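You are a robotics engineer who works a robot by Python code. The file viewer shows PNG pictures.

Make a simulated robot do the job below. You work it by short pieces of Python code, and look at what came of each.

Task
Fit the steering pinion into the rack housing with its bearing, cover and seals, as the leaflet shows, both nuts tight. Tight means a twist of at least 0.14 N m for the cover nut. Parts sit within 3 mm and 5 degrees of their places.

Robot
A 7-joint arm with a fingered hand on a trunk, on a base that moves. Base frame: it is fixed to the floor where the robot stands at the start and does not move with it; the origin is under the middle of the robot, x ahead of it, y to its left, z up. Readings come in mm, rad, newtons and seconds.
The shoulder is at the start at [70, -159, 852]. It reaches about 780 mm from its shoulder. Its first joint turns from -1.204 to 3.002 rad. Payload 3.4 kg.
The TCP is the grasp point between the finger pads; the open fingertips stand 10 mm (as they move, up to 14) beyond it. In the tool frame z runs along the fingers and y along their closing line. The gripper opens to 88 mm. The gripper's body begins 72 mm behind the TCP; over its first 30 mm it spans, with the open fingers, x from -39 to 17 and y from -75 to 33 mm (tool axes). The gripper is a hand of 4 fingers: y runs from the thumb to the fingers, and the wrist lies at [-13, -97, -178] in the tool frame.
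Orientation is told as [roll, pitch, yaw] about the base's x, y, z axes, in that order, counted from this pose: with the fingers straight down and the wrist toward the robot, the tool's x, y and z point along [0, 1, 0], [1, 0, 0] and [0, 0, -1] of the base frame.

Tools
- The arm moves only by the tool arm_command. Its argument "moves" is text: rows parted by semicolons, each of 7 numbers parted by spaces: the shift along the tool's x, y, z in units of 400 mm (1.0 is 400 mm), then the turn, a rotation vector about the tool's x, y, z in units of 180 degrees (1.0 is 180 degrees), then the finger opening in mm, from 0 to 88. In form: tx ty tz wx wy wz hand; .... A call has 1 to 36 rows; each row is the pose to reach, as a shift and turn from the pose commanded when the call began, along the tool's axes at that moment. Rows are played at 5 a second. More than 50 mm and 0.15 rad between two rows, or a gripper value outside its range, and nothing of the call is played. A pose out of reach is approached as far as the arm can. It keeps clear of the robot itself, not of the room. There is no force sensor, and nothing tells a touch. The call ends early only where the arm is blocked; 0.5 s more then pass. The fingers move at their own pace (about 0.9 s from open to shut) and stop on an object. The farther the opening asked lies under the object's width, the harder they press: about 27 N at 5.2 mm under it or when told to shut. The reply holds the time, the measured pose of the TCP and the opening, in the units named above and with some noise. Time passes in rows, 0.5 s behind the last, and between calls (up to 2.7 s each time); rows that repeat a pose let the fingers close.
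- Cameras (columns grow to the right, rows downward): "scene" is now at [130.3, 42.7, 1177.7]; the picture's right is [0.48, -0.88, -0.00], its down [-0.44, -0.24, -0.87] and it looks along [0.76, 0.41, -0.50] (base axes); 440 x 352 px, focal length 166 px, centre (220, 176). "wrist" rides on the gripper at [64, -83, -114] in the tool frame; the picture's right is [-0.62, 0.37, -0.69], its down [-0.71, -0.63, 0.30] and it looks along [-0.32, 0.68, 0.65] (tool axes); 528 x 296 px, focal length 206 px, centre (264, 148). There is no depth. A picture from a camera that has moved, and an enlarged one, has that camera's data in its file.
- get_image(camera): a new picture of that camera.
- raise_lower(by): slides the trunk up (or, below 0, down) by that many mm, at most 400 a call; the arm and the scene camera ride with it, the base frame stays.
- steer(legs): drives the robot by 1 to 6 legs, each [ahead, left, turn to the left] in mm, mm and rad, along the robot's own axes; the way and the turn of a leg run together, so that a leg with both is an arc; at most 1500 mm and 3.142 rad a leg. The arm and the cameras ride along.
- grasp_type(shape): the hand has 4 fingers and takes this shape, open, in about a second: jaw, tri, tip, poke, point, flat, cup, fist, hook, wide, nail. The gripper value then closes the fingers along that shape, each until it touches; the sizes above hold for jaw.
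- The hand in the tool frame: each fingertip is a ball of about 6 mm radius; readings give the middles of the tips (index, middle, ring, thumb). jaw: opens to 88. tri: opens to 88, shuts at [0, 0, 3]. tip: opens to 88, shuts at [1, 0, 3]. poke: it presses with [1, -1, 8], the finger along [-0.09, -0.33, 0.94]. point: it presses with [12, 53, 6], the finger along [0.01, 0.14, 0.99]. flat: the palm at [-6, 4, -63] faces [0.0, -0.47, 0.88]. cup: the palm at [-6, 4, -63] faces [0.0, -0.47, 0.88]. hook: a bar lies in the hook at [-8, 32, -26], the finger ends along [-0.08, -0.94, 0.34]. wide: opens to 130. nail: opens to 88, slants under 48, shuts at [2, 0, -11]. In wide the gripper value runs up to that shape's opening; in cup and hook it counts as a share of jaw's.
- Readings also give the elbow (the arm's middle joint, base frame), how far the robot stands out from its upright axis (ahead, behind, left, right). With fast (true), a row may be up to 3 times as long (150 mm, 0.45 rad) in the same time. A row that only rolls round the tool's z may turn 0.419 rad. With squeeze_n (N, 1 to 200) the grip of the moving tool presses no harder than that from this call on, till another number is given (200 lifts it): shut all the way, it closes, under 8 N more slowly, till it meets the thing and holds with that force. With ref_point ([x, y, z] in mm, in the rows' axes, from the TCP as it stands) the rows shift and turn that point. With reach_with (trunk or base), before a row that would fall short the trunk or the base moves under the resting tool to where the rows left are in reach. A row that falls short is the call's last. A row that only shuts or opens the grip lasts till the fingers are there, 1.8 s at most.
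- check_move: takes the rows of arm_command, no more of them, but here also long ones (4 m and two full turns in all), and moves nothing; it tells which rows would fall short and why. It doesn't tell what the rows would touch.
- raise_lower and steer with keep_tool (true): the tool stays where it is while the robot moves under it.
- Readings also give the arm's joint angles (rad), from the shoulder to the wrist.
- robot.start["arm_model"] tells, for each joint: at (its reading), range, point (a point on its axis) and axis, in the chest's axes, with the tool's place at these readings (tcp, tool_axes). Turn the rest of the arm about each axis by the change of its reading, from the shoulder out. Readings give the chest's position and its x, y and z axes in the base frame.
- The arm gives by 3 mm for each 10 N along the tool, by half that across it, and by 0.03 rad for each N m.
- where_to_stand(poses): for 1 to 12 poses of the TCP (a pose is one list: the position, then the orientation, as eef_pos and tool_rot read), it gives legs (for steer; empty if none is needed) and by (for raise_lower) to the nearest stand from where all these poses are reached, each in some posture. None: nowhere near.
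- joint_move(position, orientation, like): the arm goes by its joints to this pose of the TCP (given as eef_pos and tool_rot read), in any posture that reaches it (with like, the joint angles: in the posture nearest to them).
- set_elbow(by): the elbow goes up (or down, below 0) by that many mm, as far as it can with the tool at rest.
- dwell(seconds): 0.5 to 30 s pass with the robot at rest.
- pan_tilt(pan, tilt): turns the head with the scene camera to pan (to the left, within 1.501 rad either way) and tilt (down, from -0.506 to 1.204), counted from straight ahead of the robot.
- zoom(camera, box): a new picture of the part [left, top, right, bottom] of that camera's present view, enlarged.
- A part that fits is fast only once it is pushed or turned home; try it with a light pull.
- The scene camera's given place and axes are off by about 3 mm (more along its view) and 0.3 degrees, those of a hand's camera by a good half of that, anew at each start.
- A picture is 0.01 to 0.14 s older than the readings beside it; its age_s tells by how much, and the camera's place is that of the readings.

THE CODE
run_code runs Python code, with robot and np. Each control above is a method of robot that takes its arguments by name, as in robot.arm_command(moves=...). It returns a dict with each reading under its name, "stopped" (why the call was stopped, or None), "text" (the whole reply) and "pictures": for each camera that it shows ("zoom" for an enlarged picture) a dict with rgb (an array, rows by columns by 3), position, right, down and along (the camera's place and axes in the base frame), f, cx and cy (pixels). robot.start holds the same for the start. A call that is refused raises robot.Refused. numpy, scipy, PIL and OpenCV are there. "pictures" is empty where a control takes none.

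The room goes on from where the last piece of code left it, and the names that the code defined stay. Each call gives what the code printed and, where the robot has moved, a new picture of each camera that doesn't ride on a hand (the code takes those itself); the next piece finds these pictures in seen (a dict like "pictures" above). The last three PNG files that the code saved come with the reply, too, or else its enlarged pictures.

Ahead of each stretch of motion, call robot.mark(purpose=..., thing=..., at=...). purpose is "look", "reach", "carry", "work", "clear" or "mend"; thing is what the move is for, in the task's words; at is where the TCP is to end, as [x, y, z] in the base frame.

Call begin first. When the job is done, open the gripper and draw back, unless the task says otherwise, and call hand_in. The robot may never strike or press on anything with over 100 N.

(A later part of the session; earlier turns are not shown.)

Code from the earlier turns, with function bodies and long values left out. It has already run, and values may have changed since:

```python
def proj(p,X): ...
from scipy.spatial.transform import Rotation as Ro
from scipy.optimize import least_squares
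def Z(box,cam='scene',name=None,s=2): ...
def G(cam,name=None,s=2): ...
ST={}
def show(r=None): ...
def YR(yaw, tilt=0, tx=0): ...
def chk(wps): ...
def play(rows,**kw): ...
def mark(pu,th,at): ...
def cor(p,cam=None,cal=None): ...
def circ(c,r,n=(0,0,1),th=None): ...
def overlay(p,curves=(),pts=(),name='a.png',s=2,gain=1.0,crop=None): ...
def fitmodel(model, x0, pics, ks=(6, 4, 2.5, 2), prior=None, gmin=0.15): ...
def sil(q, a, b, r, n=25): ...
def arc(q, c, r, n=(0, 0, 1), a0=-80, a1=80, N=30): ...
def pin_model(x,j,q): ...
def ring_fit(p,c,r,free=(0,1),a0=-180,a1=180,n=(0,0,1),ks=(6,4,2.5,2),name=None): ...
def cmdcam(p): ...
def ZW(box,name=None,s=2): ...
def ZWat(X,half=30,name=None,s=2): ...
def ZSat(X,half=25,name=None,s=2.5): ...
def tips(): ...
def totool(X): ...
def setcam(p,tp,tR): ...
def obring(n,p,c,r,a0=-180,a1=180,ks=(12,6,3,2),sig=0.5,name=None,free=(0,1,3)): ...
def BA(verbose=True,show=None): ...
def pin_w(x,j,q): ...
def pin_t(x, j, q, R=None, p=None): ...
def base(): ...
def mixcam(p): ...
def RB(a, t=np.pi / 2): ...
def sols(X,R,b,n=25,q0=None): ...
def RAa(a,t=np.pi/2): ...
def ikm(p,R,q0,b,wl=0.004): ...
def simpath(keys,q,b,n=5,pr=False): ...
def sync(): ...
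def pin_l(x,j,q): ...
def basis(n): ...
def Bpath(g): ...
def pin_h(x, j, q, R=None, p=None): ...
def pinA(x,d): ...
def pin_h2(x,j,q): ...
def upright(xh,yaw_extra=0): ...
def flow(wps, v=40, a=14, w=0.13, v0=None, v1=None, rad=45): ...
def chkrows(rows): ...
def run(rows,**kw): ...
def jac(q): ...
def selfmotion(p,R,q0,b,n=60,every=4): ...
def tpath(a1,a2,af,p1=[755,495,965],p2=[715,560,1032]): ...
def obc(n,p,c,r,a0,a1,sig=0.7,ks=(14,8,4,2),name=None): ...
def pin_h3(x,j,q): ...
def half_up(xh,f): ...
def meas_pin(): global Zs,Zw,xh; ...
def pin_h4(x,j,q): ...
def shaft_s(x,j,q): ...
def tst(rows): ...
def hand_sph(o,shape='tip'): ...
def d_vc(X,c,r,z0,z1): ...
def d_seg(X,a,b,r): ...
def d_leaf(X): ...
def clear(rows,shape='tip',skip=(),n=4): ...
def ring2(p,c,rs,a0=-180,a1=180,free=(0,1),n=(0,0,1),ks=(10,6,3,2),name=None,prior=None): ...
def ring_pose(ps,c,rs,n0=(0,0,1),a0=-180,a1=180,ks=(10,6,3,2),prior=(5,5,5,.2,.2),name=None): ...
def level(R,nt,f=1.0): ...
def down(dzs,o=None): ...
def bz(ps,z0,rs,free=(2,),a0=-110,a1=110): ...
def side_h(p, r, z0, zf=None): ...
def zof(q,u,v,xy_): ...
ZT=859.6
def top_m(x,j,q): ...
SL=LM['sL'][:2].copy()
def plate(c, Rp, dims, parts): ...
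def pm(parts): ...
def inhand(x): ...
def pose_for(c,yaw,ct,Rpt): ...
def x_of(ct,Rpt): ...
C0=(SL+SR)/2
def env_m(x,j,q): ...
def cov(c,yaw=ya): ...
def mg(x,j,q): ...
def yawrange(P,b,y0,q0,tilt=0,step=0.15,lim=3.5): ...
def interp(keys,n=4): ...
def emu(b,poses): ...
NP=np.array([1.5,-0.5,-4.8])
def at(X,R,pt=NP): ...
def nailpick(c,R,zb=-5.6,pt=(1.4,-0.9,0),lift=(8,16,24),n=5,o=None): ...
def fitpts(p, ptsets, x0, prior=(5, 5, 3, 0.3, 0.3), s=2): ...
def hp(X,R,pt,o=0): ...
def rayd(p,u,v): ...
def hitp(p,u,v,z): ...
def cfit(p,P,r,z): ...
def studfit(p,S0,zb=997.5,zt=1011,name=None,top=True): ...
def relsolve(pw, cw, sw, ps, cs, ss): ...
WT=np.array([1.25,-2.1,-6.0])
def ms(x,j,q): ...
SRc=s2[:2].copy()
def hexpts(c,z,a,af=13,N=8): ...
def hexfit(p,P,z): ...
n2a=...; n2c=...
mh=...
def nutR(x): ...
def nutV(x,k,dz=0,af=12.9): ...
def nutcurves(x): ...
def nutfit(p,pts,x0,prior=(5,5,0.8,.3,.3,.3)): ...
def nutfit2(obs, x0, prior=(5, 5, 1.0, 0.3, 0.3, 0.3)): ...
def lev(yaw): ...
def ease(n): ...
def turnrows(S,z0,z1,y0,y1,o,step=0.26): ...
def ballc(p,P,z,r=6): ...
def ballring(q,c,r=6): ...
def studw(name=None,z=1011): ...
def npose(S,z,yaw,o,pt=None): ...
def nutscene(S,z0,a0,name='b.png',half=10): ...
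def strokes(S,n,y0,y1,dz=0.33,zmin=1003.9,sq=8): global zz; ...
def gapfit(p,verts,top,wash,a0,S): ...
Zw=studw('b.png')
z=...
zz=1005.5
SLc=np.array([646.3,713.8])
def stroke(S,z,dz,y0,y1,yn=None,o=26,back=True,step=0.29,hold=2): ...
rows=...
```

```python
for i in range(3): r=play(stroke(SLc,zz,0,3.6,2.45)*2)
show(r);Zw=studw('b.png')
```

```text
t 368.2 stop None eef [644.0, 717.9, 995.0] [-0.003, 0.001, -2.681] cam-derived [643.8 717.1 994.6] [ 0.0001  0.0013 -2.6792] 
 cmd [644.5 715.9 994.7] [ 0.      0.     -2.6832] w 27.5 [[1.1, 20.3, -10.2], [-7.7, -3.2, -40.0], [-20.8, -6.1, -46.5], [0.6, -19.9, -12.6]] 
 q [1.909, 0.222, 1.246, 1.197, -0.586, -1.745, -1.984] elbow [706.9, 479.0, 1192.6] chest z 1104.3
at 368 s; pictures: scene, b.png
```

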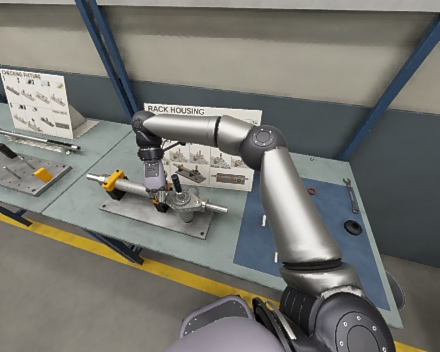

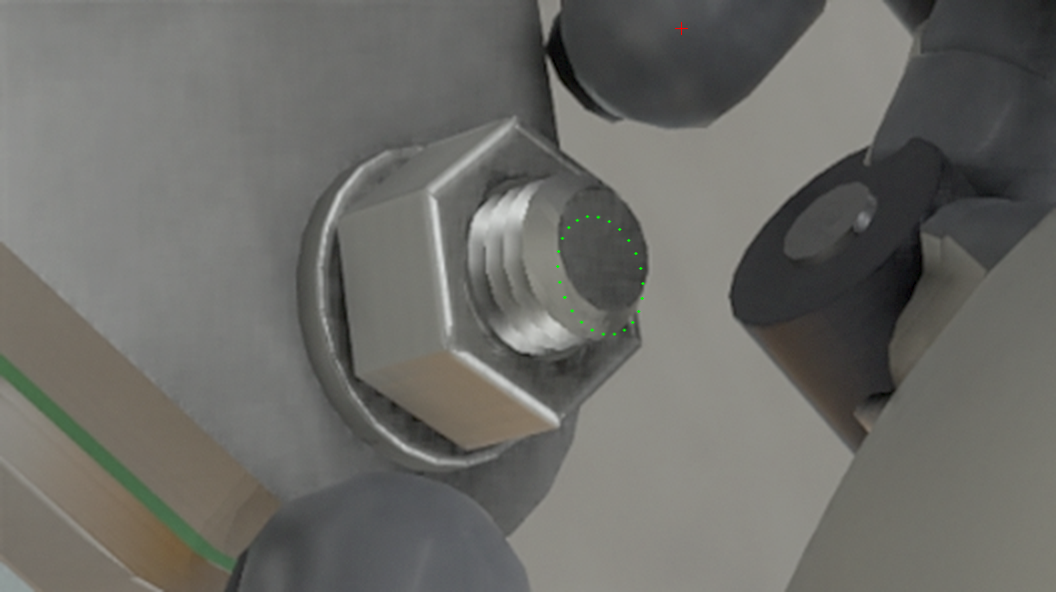

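```python
z=gapfit(Zw,[(0,0,515,118),(4,0,640,343),(3,0,558,425),(2,0,449,347),(1,0,431,190),(1,-6.5,339,218),(2,-6.5,355,372),(3,-6.5,468,450)],[(559,235),(567,200),(592,186),(625,203),(648,255),(640,292),(613,311),(577,287)],[(318,275),(325,215),(352,172),(395,150),(328,345),(360,405),(410,452),(470,460)],3.8,SLc)
print(totool([z[0],z[1],1004]))
```

```text
xy [645.81 712.71] nut top under stud top 4.58 gap 0.67 yaw 3.805 stud z 1011.4 stud-washer 11.8 res 1.6
[ 3.4641552   0.22125285 -9.3       ]
at 368 s; pictures: none, as the robot has not moved
```

```python
zz=1005.1
rows=[npose(SLc,zz,3.75,26)]+stroke(SLc,zz,0,3.75,2.45,3.7)
r=play(rows,squeeze_n=8);Zw0=studw('a.png')
r=play(stroke(SLc,zz,0,3.7,2.45));Zw1=studw('b.png')
r=run(stroke(SLc,zz,0,3.7,2.45));Zw=studw('c.png')
```

```text
t 384.4 stop None eef [645.3, 718.2, 994.8] [-0.001, -0.005, -2.585] cam-derived [645.4 716.6 994. ] [-0.0004 -0.0041 -2.5835] 
 cmd [644.3 715.7 994.3] [ 0.      0.     -2.5832] w 27.0 [[1.1, 19.0, -10.7], [-7.6, -3.0, -39.6], [-21.1, -5.5, -46.0], [1.2, -20.0, -10.7]] 
 q [1.88, 0.195, 1.279, 1.168, -0.632, -1.808, -2.046] elbow [705.9, 486.4, 1185.7] chest z 1108.2
at 384 s; pictures: scene, a.png, b.png, c.png
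```

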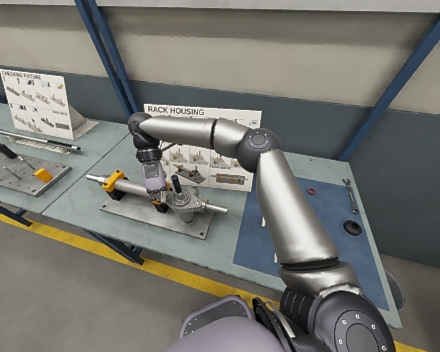

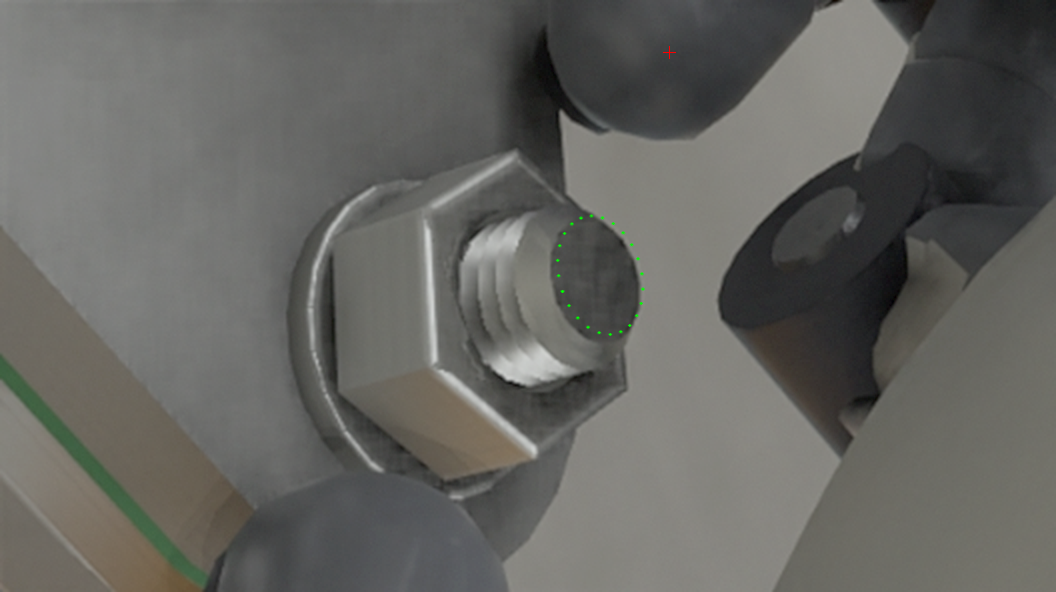

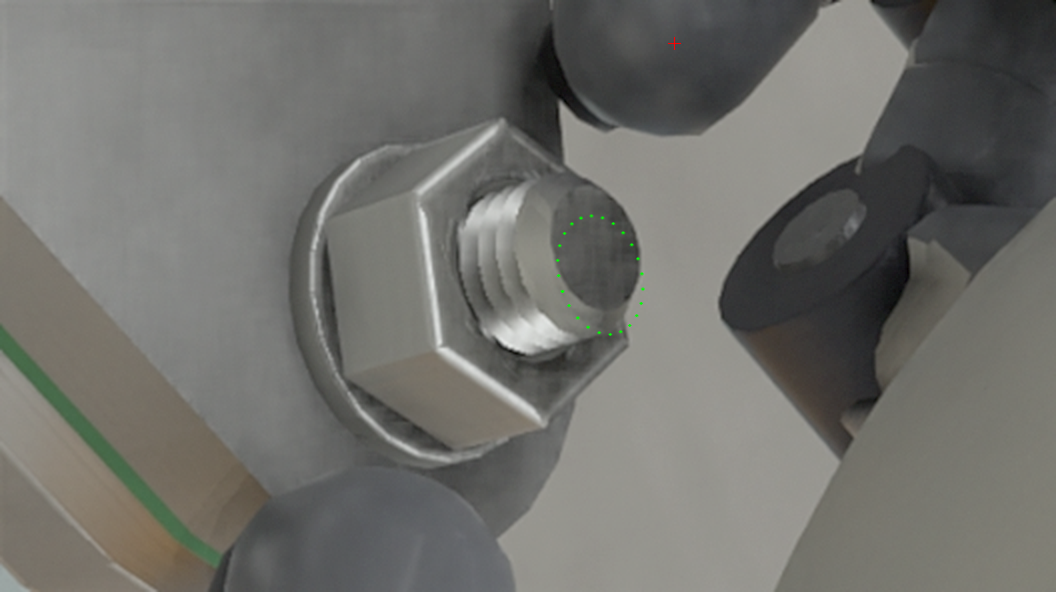

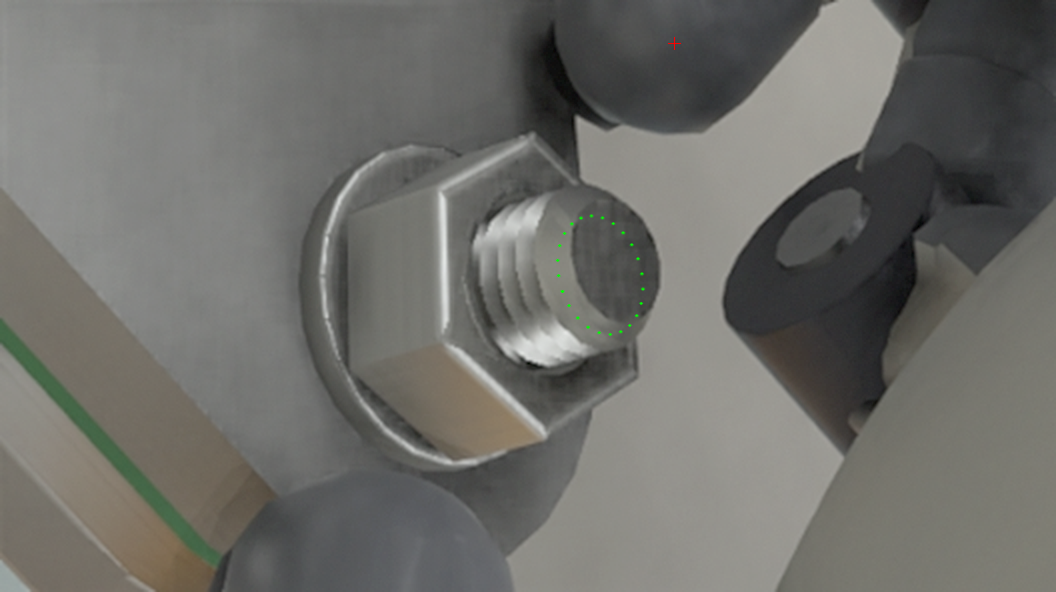

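```python
r=play(stroke(SLc,zz,0,3.7,2.45));Zw1=studw('b.png')
r=run(stroke(SLc,zz,0,3.7,2.45));Zw=studw('c.png')
```

```text
t 394.8 stop None eef [644.7, 717.8, 994.4] [-0.001, -0.003, -2.585] cam-derived [643.1 715.9 992.7] [ 0.001  -0.0054 -2.5842] 
 cmd [644.3 715.7 994.3] [ 0.      0.     -2.5832] w 25.6 [[2.4, 18.5, -10.7], [-7.1, -2.9, -39.4], [-20.9, -5.6, -46.8], [2.2, -19.7, -11.2]] 
 q [1.885, 0.201, 1.278, 1.178, -0.63, -1.805, -2.042] elbow [705.4, 486.2, 1188.8] chest z 1108.7
at 395 s; pictures: scene, b.png, c.png
```

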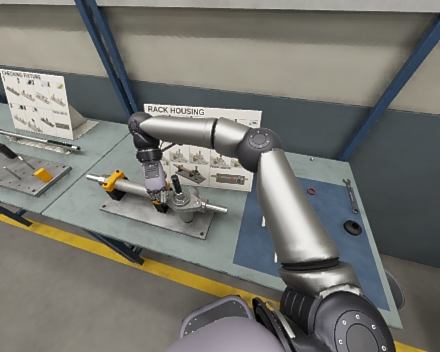

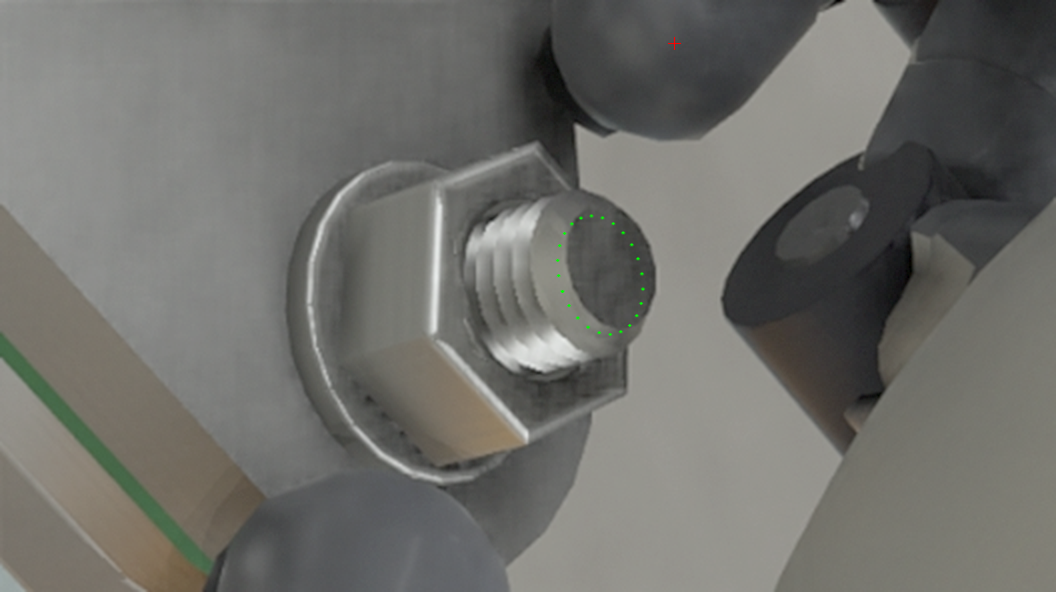

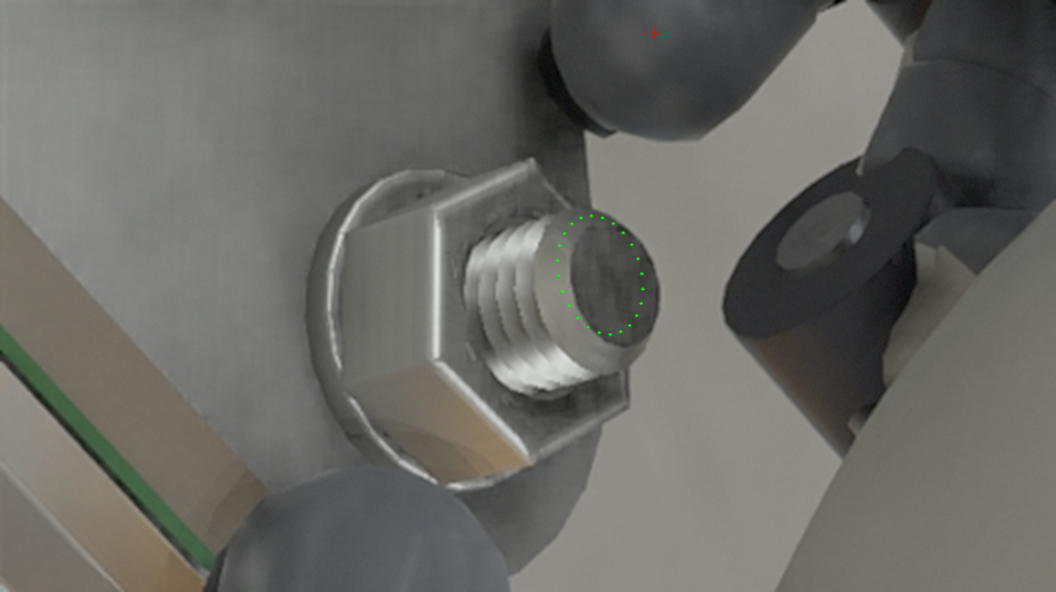

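```python
zz=1004.9
r=play([npose(SLc,zz,3.7,26)]+stroke(SLc,zz,0,3.7,2.45));Zw1=studw('b.png')
r=run(stroke(SLc,zz,0,3.7,2.45));Zw=studw('c.png')
```

```text
t 405.3 stop None eef [643.7, 716.6, 993.9] [0.004, 0.001, -2.579] cam-derived [644.  716.3 995.3] [ 0.0018  0.0008 -2.5806] 
 cmd [644.3 715.7 994.1] [ 0.      0.     -2.5832] w 26.5 [[1.8, 18.4, -11.3], [-7.1, -2.9, -39.4], [-20.9, -4.9, -47.2], [1.4, -20.2, -10.6]] 
 q [1.89, 0.194, 1.271, 1.175, -0.627, -1.805, -2.051] elbow [703.0, 489.0, 1186.0] chest z 1106.9
at 405 s; pictures: scene, b.png, c.png
```

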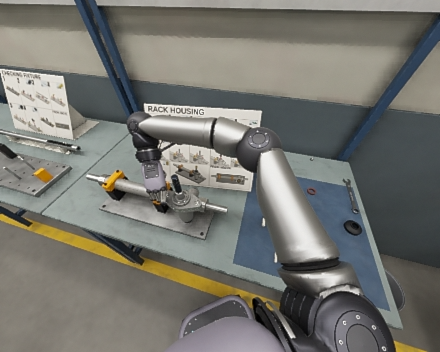

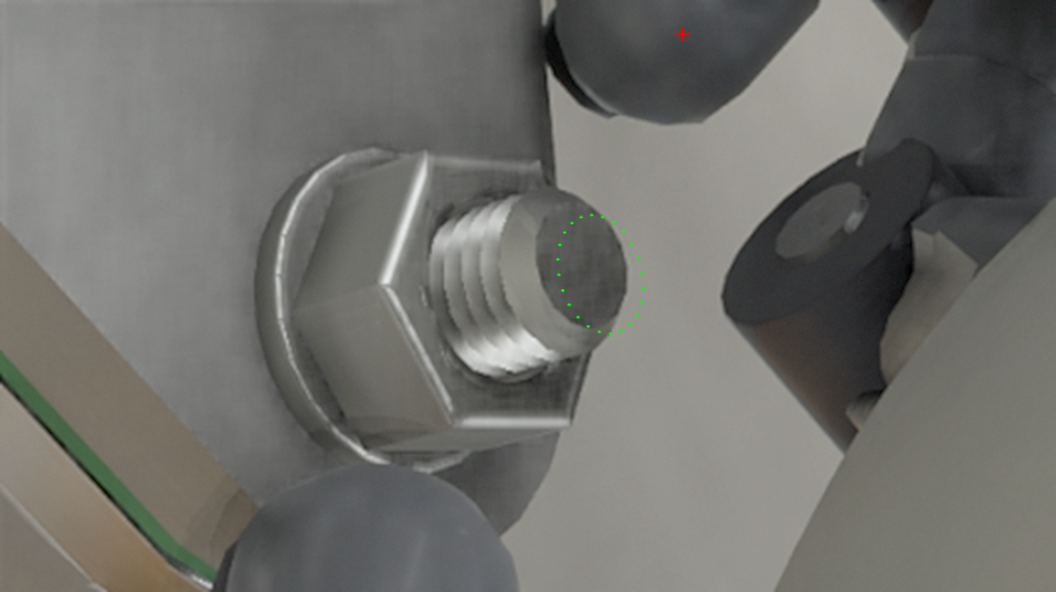

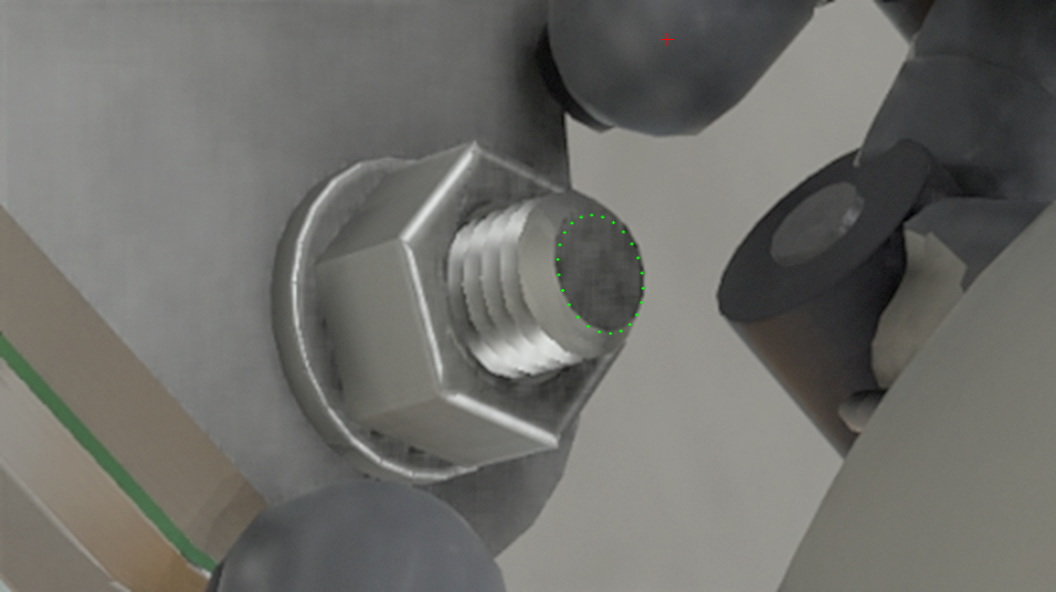

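```python
def nutyaw(p,P,z=1005.2):
    X=np.array([hitp(p,u,v,z) for u,v in P])[:,:2];d=np.diff(X,axis=0);a=np.arctan2(d[:,1],d[:,0])+np.pi/2
    return np.angle(np.exp(6j*a).mean())/6
for p,P in ((Zw1,[(540,162),(428,152),(386,285),(454,424),(570,425)]),(Zw,[(560,190),(475,145),(406,242),(444,395),(556,443)])):
    print((nutyaw(p,P)+np.pi).round(3))
yl=nutyaw(Zw,[(560,190),(475,145),(406,242),(444,395),(556,443)])+np.pi
y0=yl+np.round((3.7-yl)/(np.pi/3))*np.pi/3;print(y0)
```

```text
3.346
3.037
4.083967638245806
at 405 s; pictures: none, as the robot has not moved
```

```python
rows=[npose(SLc,zz,3.9,26)]*2+stroke(SLc,zz,0,3.9,2.45,3.7,step=0.18,back=False)
r=run(rows,squeeze_n=27);Zs=nutscene(SL,0,0,'a.png')
rows=[npose(SLc,zz,2.45,26)]+turnrows(SLc,zz,zz,2.45,3.7,26,0.32)+[npose(SLc,zz,3.7,26)]
r=run(rows);Zw=studw('c.png')
```

```text
t 409.8 stop None eef [655.0, 716.8, 995.0] [-0.005, -0.01, 2.441] cam-derived [654.9 717.5 995. ] [-0.0055 -0.0094  2.4387] 
 cmd [647.5 716.3 994.1] [0.   0.   2.45] w 0.0 [[7.2, -17.1, -23.6], [-7.4, -2.4, -49.9], [-21.3, -3.0, -55.1], [-0.8, 3.6, -14.9]] 
 q [2.129, 0.571, 1.059, 1.7, -0.565, -0.93, -1.033] elbow [731.2, 372.6, 1226.7] chest z 1107.1
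t 412.2 stop None eef [644.3, 717.6, 994.5] [0.001, 0.001, -2.586] cam-derived [644.1 716.5 995.1] [ 0.0008  0.0018 -2.5847] 
 cmd [644.3 715.7 994.1] [ 0.      0.     -2.5832] w 27.4 [[1.4, 18.6, -12.0], [-6.6, -2.9, -40.2], [-20.7, -4.8, -47.5], [2.8, -21.5, -10.7]] 
 q [1.913, 0.187, 1.236, 1.168, -0.597, -1.794, -2.065] elbow [700.0, 488.3, 1191.9] chest z 1107.1
at 412 s; pictures: scene, a.png, c.png
```

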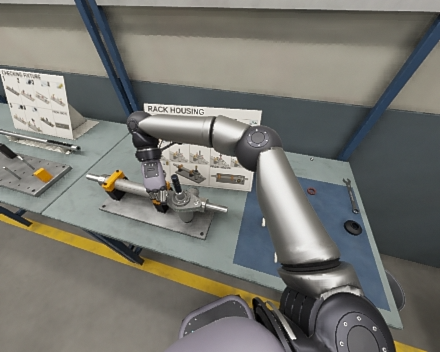

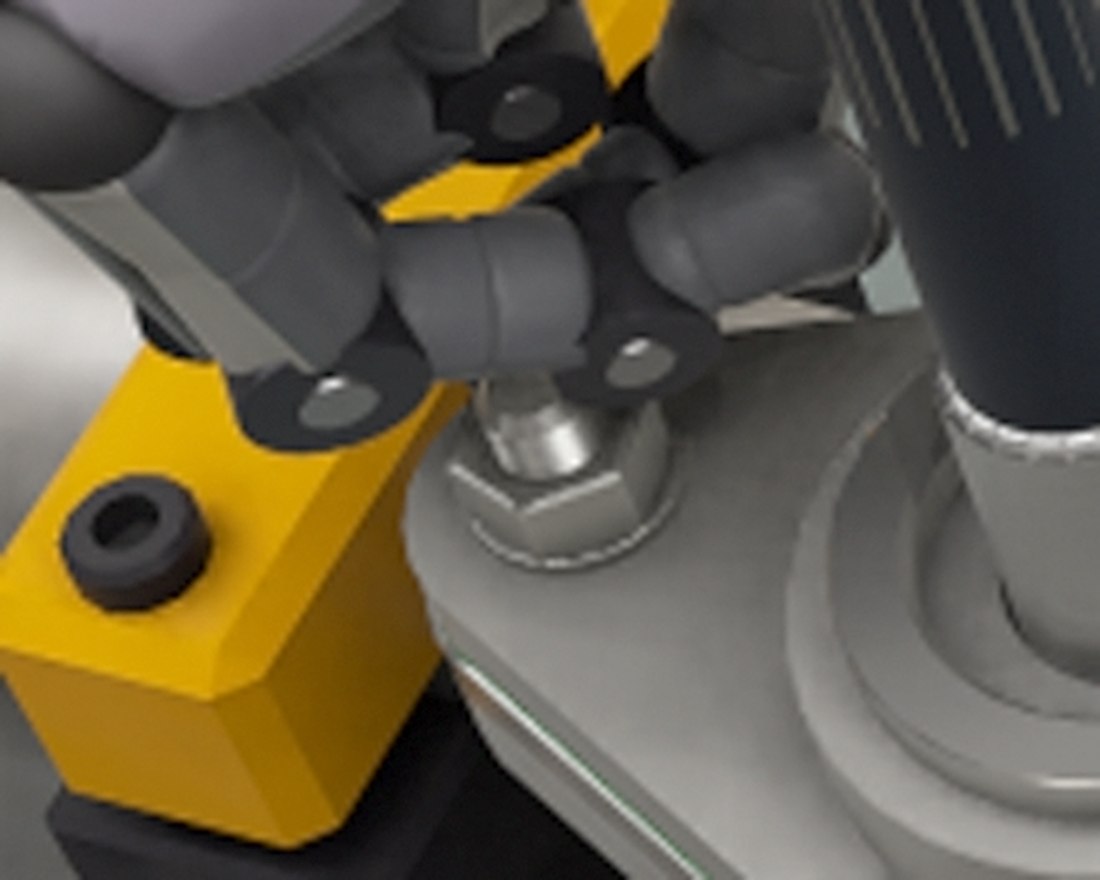

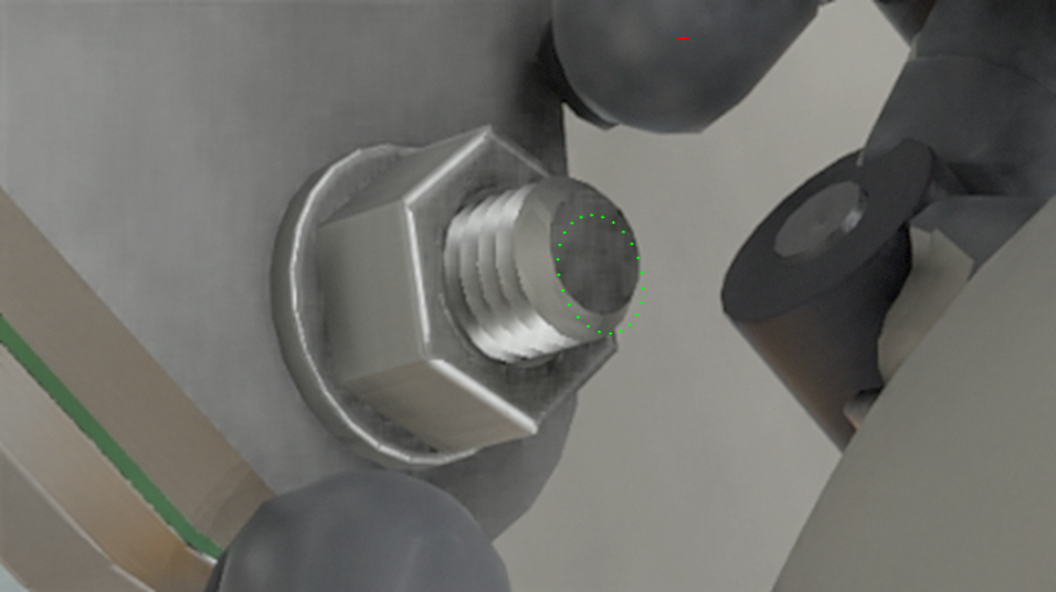

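```python
YL=nutyaw(Zw,[(548,175),(489,128),(409,204),(427,354),(536,430),(616,347)])+np.pi;print(YL)
p0=ST['p'].copy()
Rn=YR(n2a,0,-0.06)
N2=n2c[:2]+[-1,0]
wps=[(p0+[0,0,35],YR(3.65),26),(p0+[5,5,110],YR(3.1),26),hp([730,680,1135],YR(2.3),WT,26),hp([890,440,1090],YR(1.15),WT,24),hp([1085,275,965],Rn,NP,24),hp([*N2,ZT+50],Rn,NP,24),hp([*N2,ZT+20],Rn,NP,24)]
rows=flow(wps,v=44,a=11,w=0.14,rad=40)
ok=chkrows(rows);print(clear(rows,'nail'))
if ok:
    mark('clear','cover nut',wps[1][0])
    r=play(rows[:6])
    mark('reach','cover nut',at([*N2,ZT],Rn))
    r=run(rows[6:])
    Zw=ZWat([*N2,ZT+8],25);overlay(Zw,mh([*N2,n2a],0,0),name='a.png',gain=1.4)
    Zs=ZSat([C0[0],C0[1],1005],26,'s.png')
```

```text
2.8680868388403526
32 would fall short: row 25 (row 25: joint 6 at its end (1 is at the shoulder); short by 28.0 mm and 4.712 rad; another posture of the arm reaches the last pose; with reach_with the robot looks for a place from which the rows are in reach)
[(5.1, 'studs', 'ttip', 0), (5.7, 'table', 'ttip', 31), (7.5, 'flange', 'itip', 0), (18.4, 'shaft', 'palm', 0)]
at 412 s; pictures: scene
```

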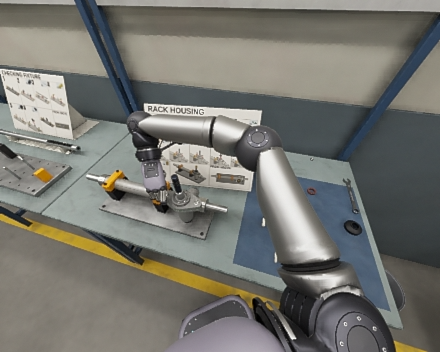

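```python
k=next(i for i,(p,R,o) in enumerate(rows) if Ro.from_matrix(R.T@Rn).magnitude()<2.95 and i>5 and p[2]>1090)+1;print(k,rows[k-1][0])
r=None
if chkrows(rows[:k]):
    mark('clear','cover nut',rows[k-1][0])
    r=play(rows[:k])
    if chkrows(rows[k:]):
        mark('reach','cover nut',at([*N2,ZT],Rn))
        r=run(rows[k:])
        Zw=ZWat([*N2,ZT+8],25);overlay(Zw,mh([*N2,n2a],0,0),name='a.png',gain=1.4)
        Zs=ZSat([C0[0],C0[1],1005],26,'s.png')
```

```text
7 [ 660.82901565  715.2026918  1107.68442396]
7 every row is in reach
25 every row is in reach
t 420.7 stop None eef [1129.1, 259.5, 874.6] [-0.001, -0.062, 0.044] cam-derived [1129.2  258.6  875.3] [-0.0014 -0.0605  0.0451] 
 cmd [1127.9  257.1  874.8] [-0.     -0.06    0.0485] w 25.6 [[2.3, 18.2, -10.4], [-6.6, -2.9, -40.2], [-20.7, -4.8, -47.5], [2.1, -18.8, -10.2]] 
 q [1.847, 1.173, 0.731, 0.757, -1.19, -0.565, 0.195] elbow [736.9, 225.9, 1124.8] chest z 1108.7
at 421 s; pictures: scene, a.png, s.png
```

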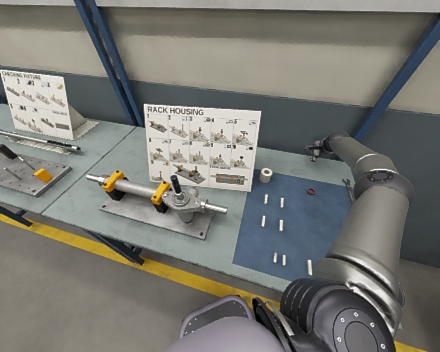

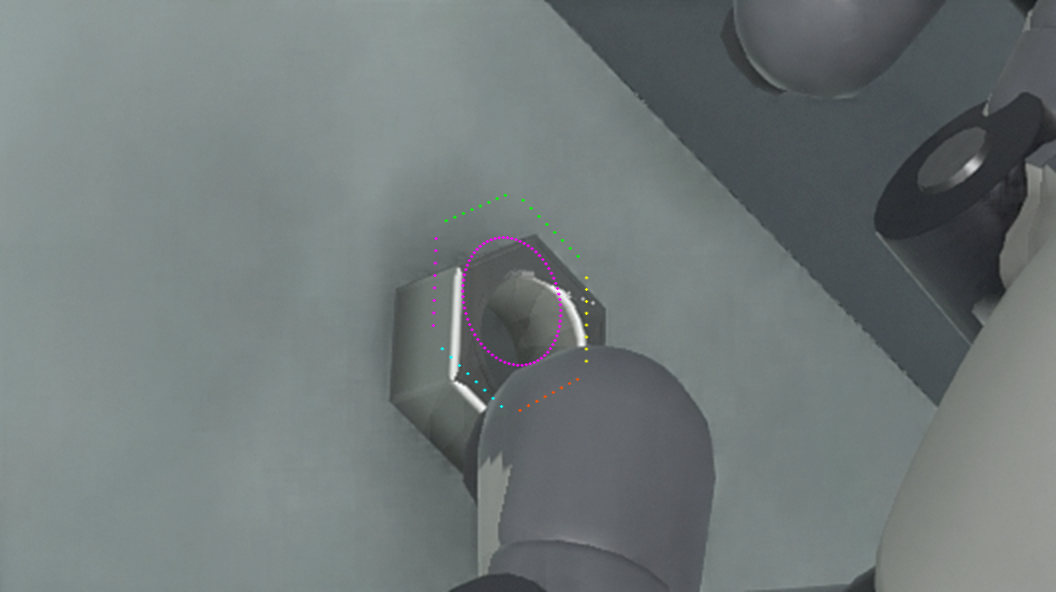

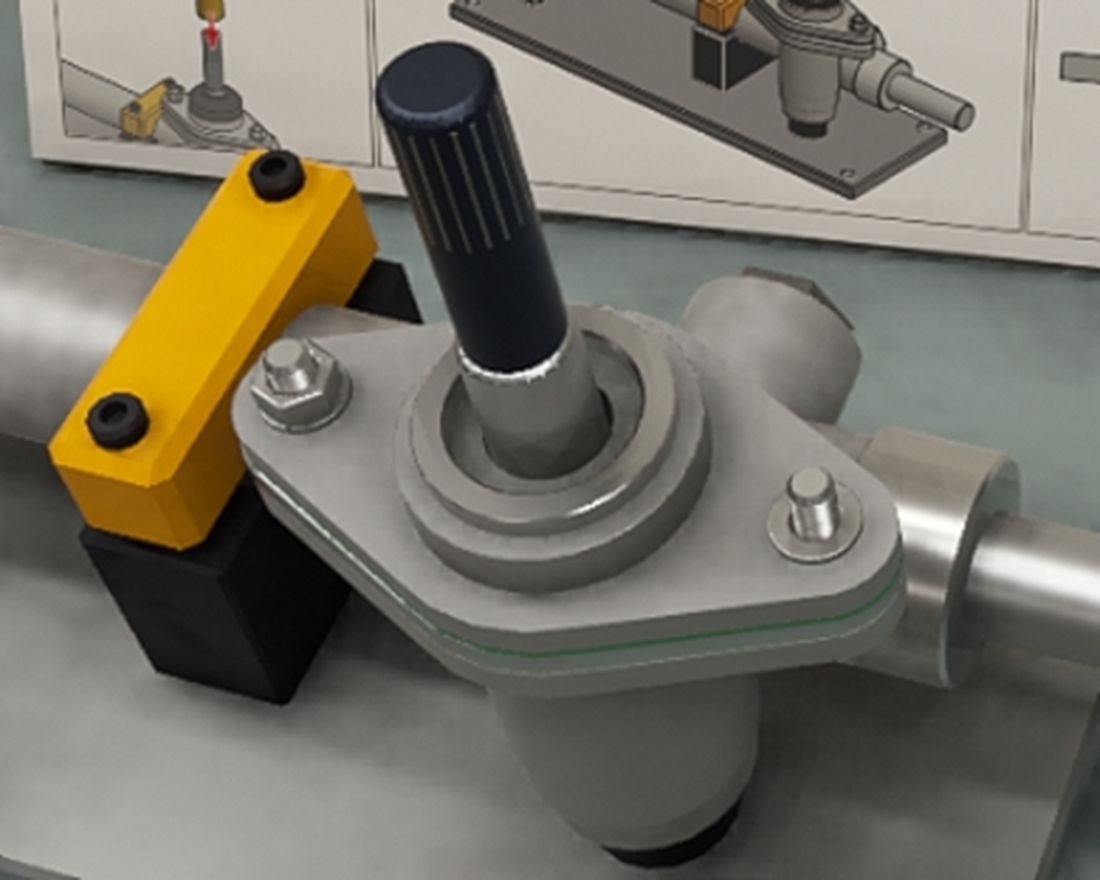

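```python
x,e=nutfit(Zw,[(0,0,536,235),(5,0,605,309),(2,0,454,378),(1,0,459,267),(1,-6.5,397,290),(2,-6.5,391,400)],np.array([*N2,ZT+6.5,n2a,0,0]),prior=(5,5,.3,.3,.01,.01));print(x.round(3),e)
Rn=YR(x[3],0,-0.05)
r=nailpick(x[:3],Rn,zb=-6.6,pt=(2.4,-0.7,0),n=4)
Zw=ZWat(ST['p']+ST['R']@[1.5,-1,-9],25);overlay(Zw,[],tips(),name='a.png',gain=1.5);
```

```text
[1126.056  255.602  865.972    0.019   -0.001    0.005] 0.8105027049927571
t 423.8 stop None eef [1126.2, 256.5, 877.2] [-0.004, -0.05, 0.02] cam-derived [1126.5  255.3  877.6] [-0.0031 -0.0502  0.0194] 
 cmd [1126.8  253.2  877. ] [-0.     -0.05    0.0195] w 8.4 [[2.7, 8.1, -9.2], [-7.0, -3.3, -46.3], [-20.7, -5.0, -52.2], [1.7, -13.5, -12.5]] 
 q [1.89, 1.176, 0.684, 0.78, -1.22, -0.576, 0.253] elbow [734.3, 222.9, 1126.0] chest z 1108.7
at 424 s; pictures: scene, a.png
```

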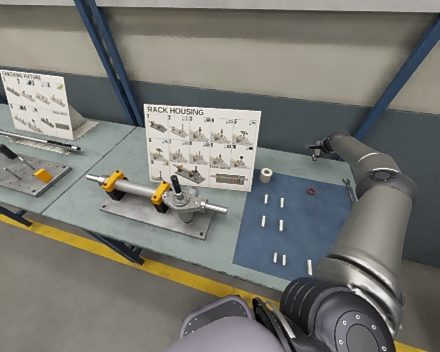

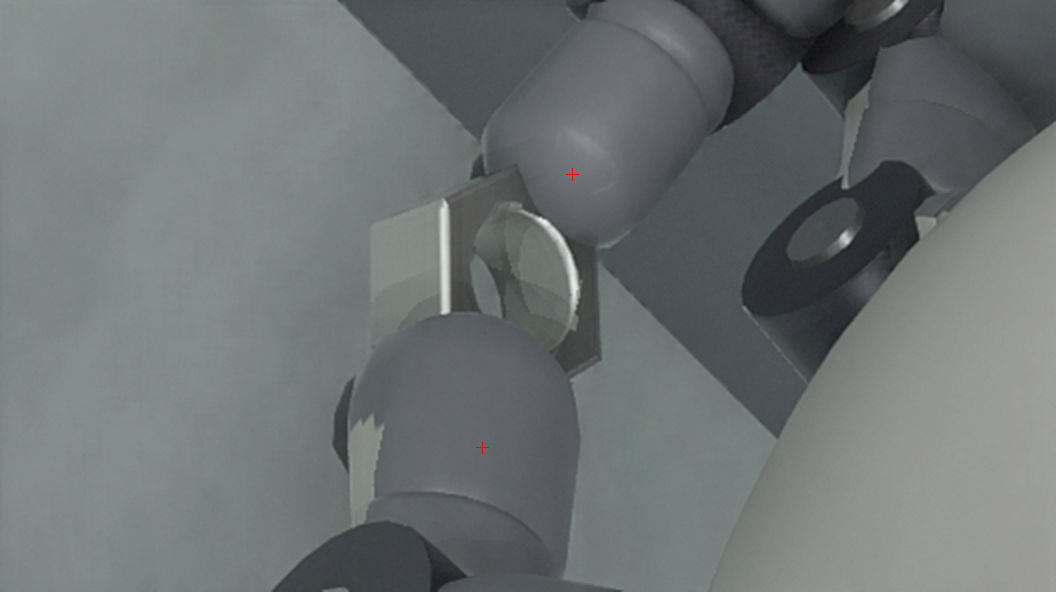

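```python
NT=np.array([2.2,-0.8,-9.0])
RR=YR(-0.2)
wps=[hp([1100,270,950],YR(0.0),NT),hp([720,570,1075],RR,NT),hp([*SRc,1062],RR,NT),hp([*SRc,1026],RR,NT)]
rows=flow(wps,v=44,a=11,w=0.135,rad=50,v1=5)
ok=chkrows(rows);print(clear([(p,R,12) for p,R,o in rows],'nail'))
if ok:
    mark('carry','cover nut',at([*SRc,1011],RR,NT))
    r=run(rows)
    c=ST['p']+ST['R']@NT
    Zw=ZWat(c-[0,0,10],22);overlay(Zw,[],name='a.png',gain=1.4)
    Zs=ZSat(c-[0,0,10],10);overlay(Zs,[],name='b.png',gain=1.3,s=2.5);
```

```text
19 every row is in reach
[(0.6, 'studs', 'ttip', 18), (18.0, 'flange', 'ttip', 18), (19.6, 'table', 'ttip', 0), (24.5, 'shaft', 'palm', 18)]
t 428.6 stop None eef [655.8, 619.2, 1017.0] [0.0, -0.003, -0.202] cam-derived [ 656.9  618.  1017.9] [-0.0015 -0.0034 -0.2025] 
 cmd [ 654.8  616.5 1017. ] [ 0.   0.  -0.2] w 8.3 [[2.8, 7.8, -10.5], [-7.0, -3.3, -46.3], [-21.2, -3.6, -51.9], [2.0, -13.2, -13.1]] 
 q [2.461, 0.419, 1.077, 2.189, -1.361, -1.595, 2.402] elbow [673.7, 381.8, 1303.8] chest z 1105.6
at 429 s; pictures: scene, a.png, b.png
```

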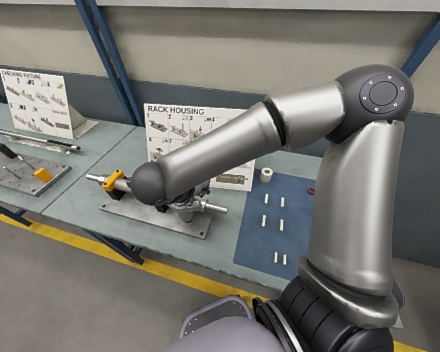

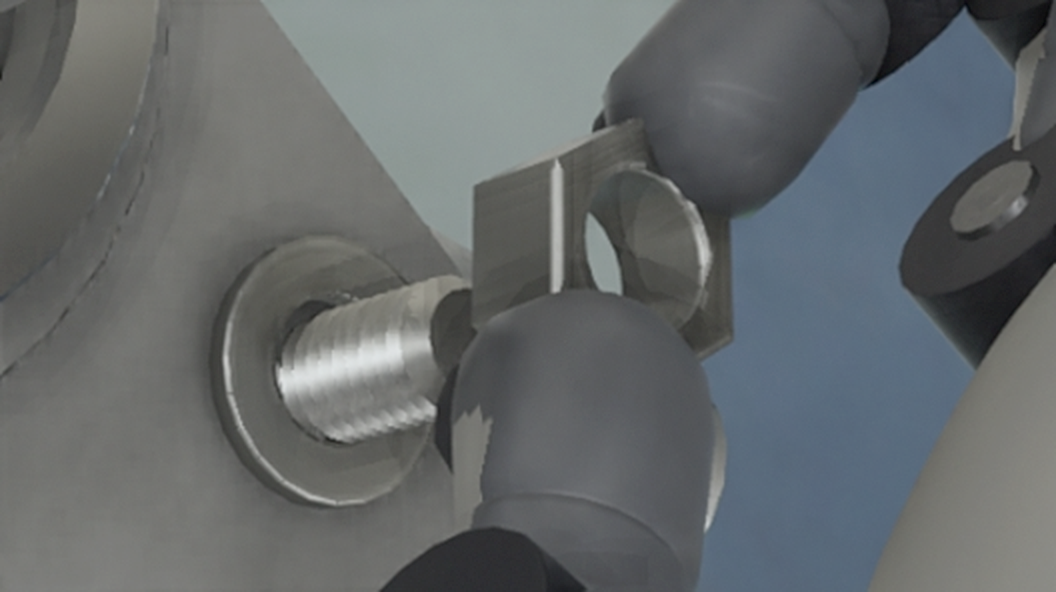

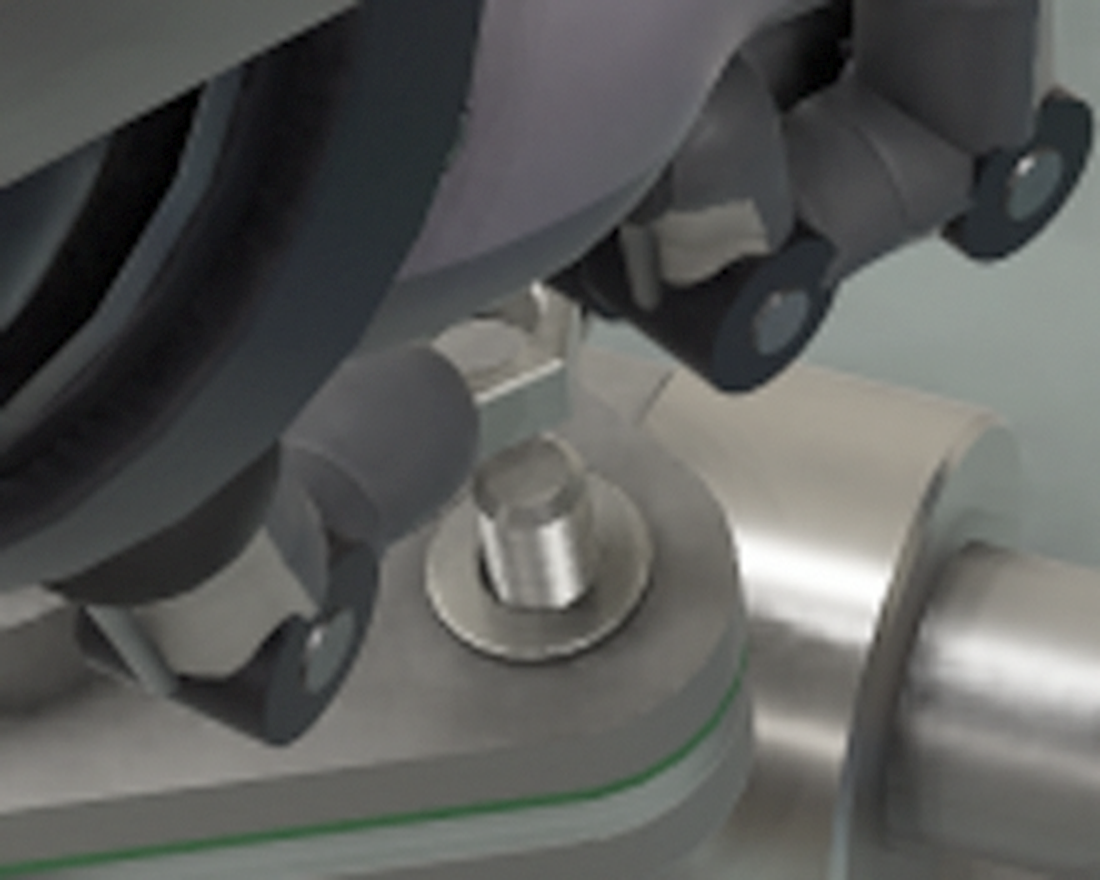

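```python
x0=np.array([*c,-0.2,0,0])
pw_=[(0,0,640,119),(4,0,733,338),(1,0,557,160),(1,-6.5,475,186),(2,-6.5,473,328)]
ps_=[(4,0,560,360),(4,-6.5,568,412),(3,0,478,400),(5,0,572,298)]
xn,sh,e=nutfit2([(Zw,pw_),(Zs,ps_)],x0);print(xn.round(3),sh,e,totool(xn[:3]),nutR(xn)[:,2])
a1,e1=cfit(Zw,[(278,375),(285,340),(310,315),(290,410),(320,437)],4.0,999.1)
a2,e2=cfit(Zw,[(400,335),(405,300),(430,280),(408,380)],3.95,1009.9)
a3,e3=cfit(Zw,[(431,335),(437,305),(458,290),(440,368)],2.85,1011);print(a1,e1,a2,e2,a3,e3)
b1,e1=cfit(Zs,[(483,480),(495,452),(525,438),(555,455),(562,480),(540,505),(505,507)],2.85,1011);b2,e2=cfit(Zs,[(497,595),(530,608),(570,603)],4.0,999.1);print(b1,e1,b2,e2)
sw=np.r_[(a2[:2]+a3[:2])/2,1011];ss=b1
d,e=relsolve(Zw,xn[:3],sw,Zs,xn[:3]+sh,ss);print(d,e,xn[:3]-sw,'bottom',d-6.5*nutR(xn)[:,2])
overlay(Zw,nutcurves(xn)+[circ(sw,2.85)[::2]],tips(),name='a.png',gain=1.3);overlay(Zs,nutcurves(xn+np.r_[sh,0,0,0])+[circ(ss,2.85)[::2]],name='b.png',s=2.5);
```

```text
[ 654.71   619.333 1026.213   -0.166    0.031    0.093] [ 15.05024452  13.76984225 -23.71699182] 7.500271088480815 [ 2.76815604 -0.62173583 -9.21322174] [ 0.0860711  -0.04625365  0.99521473]
[652.64656823 618.79122673 999.1       ] 0.15 [ 652.66194834  618.5051084  1009.9       ] 0.13 [ 652.95046502  618.27983583 1011.        ] 0.04
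[ 654.07833751  621.39903673 1011.        ] 0.19 [654.51899837 621.4263064  999.1       ] 0.13
[ 1.21789539  1.86402326 16.61148323] 0.12263914633566309 [ 1.90329774  0.94085456 15.21322174] bottom [ 0.65843321  2.16467198 10.14258746]
at 429 s; pictures: a.png, b.png
```

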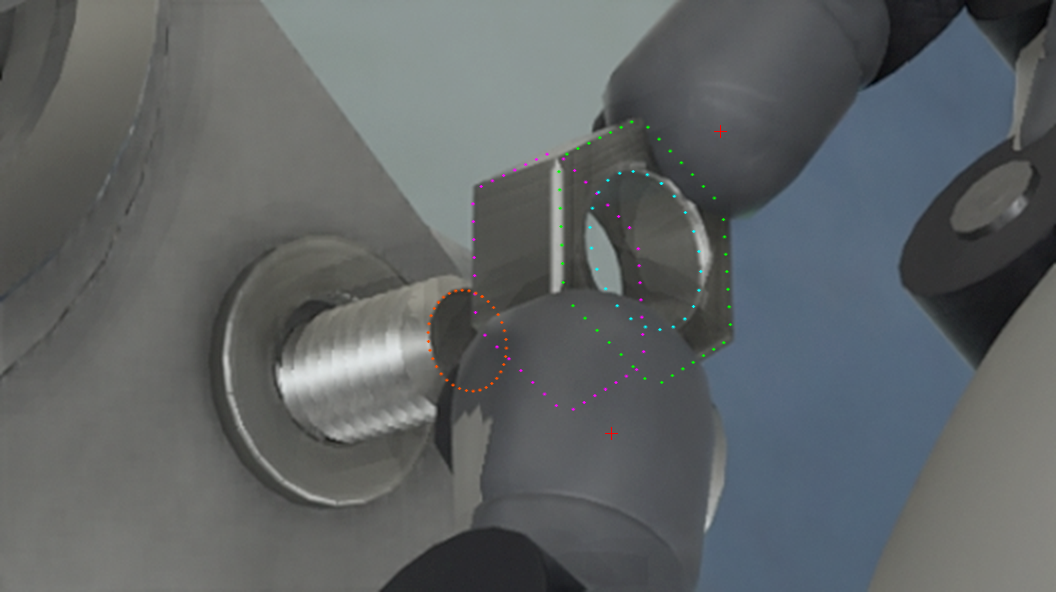

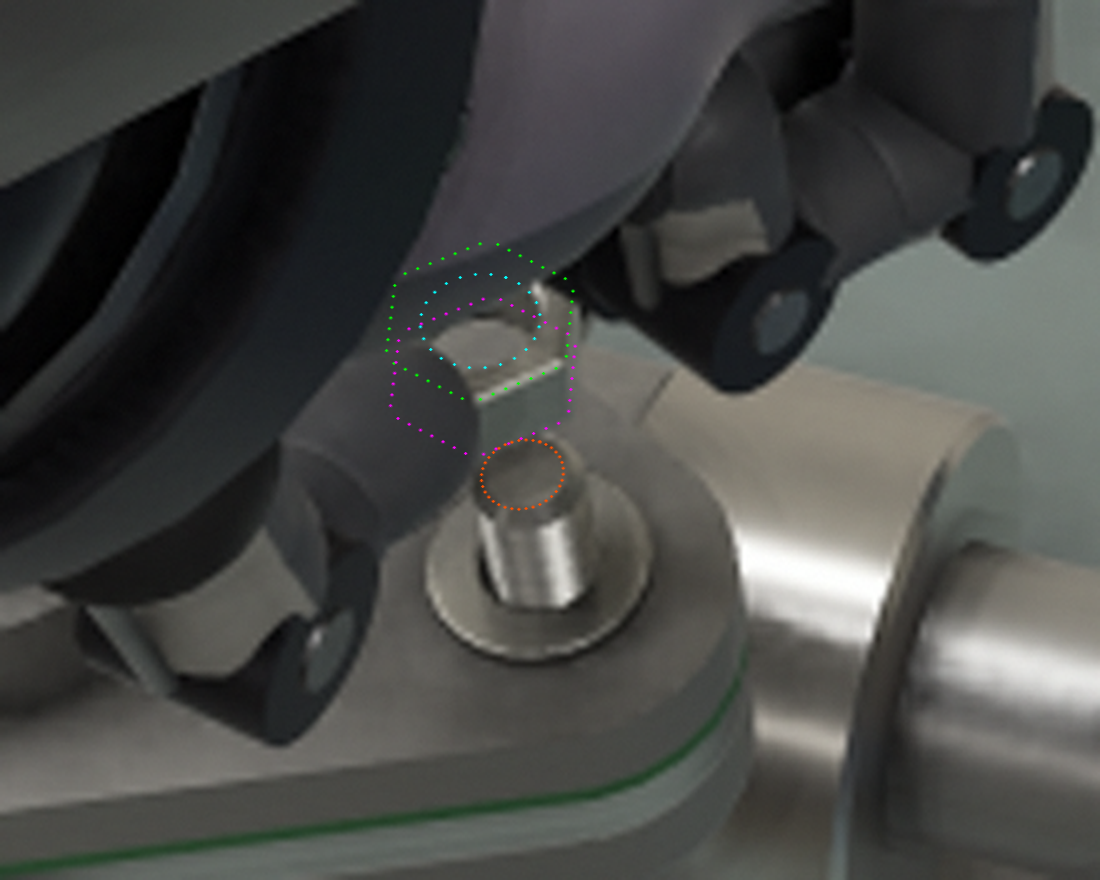

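```python
def nutfit2(obs,x0,prior=(5,5,1.0,.3,.3,.3)):
    al=obs[1][0]['along']
    def f(z):
        x=z[:6];out=[]
        for j,(p,pts) in enumerate(obs):
            q=cor(p);s=2 if p['rgb'].shape[1]==528 else 2.5;sh=np.zeros(3) if j==0 else z[6:9]
            out+=[(proj(q,nutV(x,k,dz)+sh)*s-[u,v])/2.0 for k,dz,u,v in pts]
        return np.r_[np.concatenate(out),(x-x0)/np.array(prior),z[6:]/5,z[6:]@al/0.5]
    r=least_squares(f,np.r_[x0,0,0,0]);return r.x[:6],r.x[6:],np.abs(r.fun).max()
xn,sh,e=nutfit2([(Zw,pw_),(Zs,ps_[:3])],x0);print(xn.round(3),sh,e,totool(xn[:3]),nutR(xn)[:,2])
d,e=relsolve(Zw,xn[:3],sw,Zs,xn[:3]+sh,ss);db=d-6.5*nutR(xn)[:,2];print(d,e,xn[:3]-sw,'bottom',db)
NN=ST['R'].T@nutR(xn)[:,2];NT=totool(xn[:3]);NB=NT-6.5*NN
b0=ST['p']+ST['R']@NB;R1=level(ST['R'],NN,0.8)
b1=b0-db+[0,0,1.2]
rows=flow([hp(b1+[0,0,3],R1,NB),hp(b1,R1,NB)],v=5,a=3,w=0.05,rad=1)
print(len(rows),b1)
r=run(rows)
c=ST['p']+ST['R']@NT
Zw=ZWat(c-[0,0,4],20);overlay(Zw,[],name='a.png',gain=1.5)
Zs=ZSat(c-[0,0,4],10);overlay(Zs,[],name='b.png',gain=1.3,s=2.5);
```

```text
[ 654.4    619.573 1026.575   -0.138    0.058    0.054] [0.9069743 3.8751722 1.6969978] 4.900816813986012 [ 2.94194019 -0.97301521 -9.57526712] [ 0.0455844  -0.06463106  0.99686754]
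[ 1.05015671  2.08636978 17.01280641] 0.24467391150507467 [ 1.59354615  1.18096303 15.57526712] bottom [ 0.75385811  2.50647168 10.53316741]
3 [ 653.34959612  617.48706536 1010.76246071]
t 429.6 stop None eef [653.9, 616.2, 1007.7] [-0.045, -0.042, -0.201] cam-derived [ 655.6  614.5 1007.5] [-0.0449 -0.0414 -0.2014] 
 cmd [ 654.1  613.8 1007.9] [-0.0435 -0.046  -0.199 ] w 8.3 [[2.8, 7.8, -10.5], [-7.0, -3.3, -46.3], [-21.2, -3.6, -51.9], [2.0, -13.2, -13.1]] 
 q [2.45, 0.37, 1.056, 2.187, -1.363, -1.609, 2.414] elbow [671.4, 395.4, 1305.3] chest z 1105.6
at 430 s; pictures: scene, a.png, b.png
```

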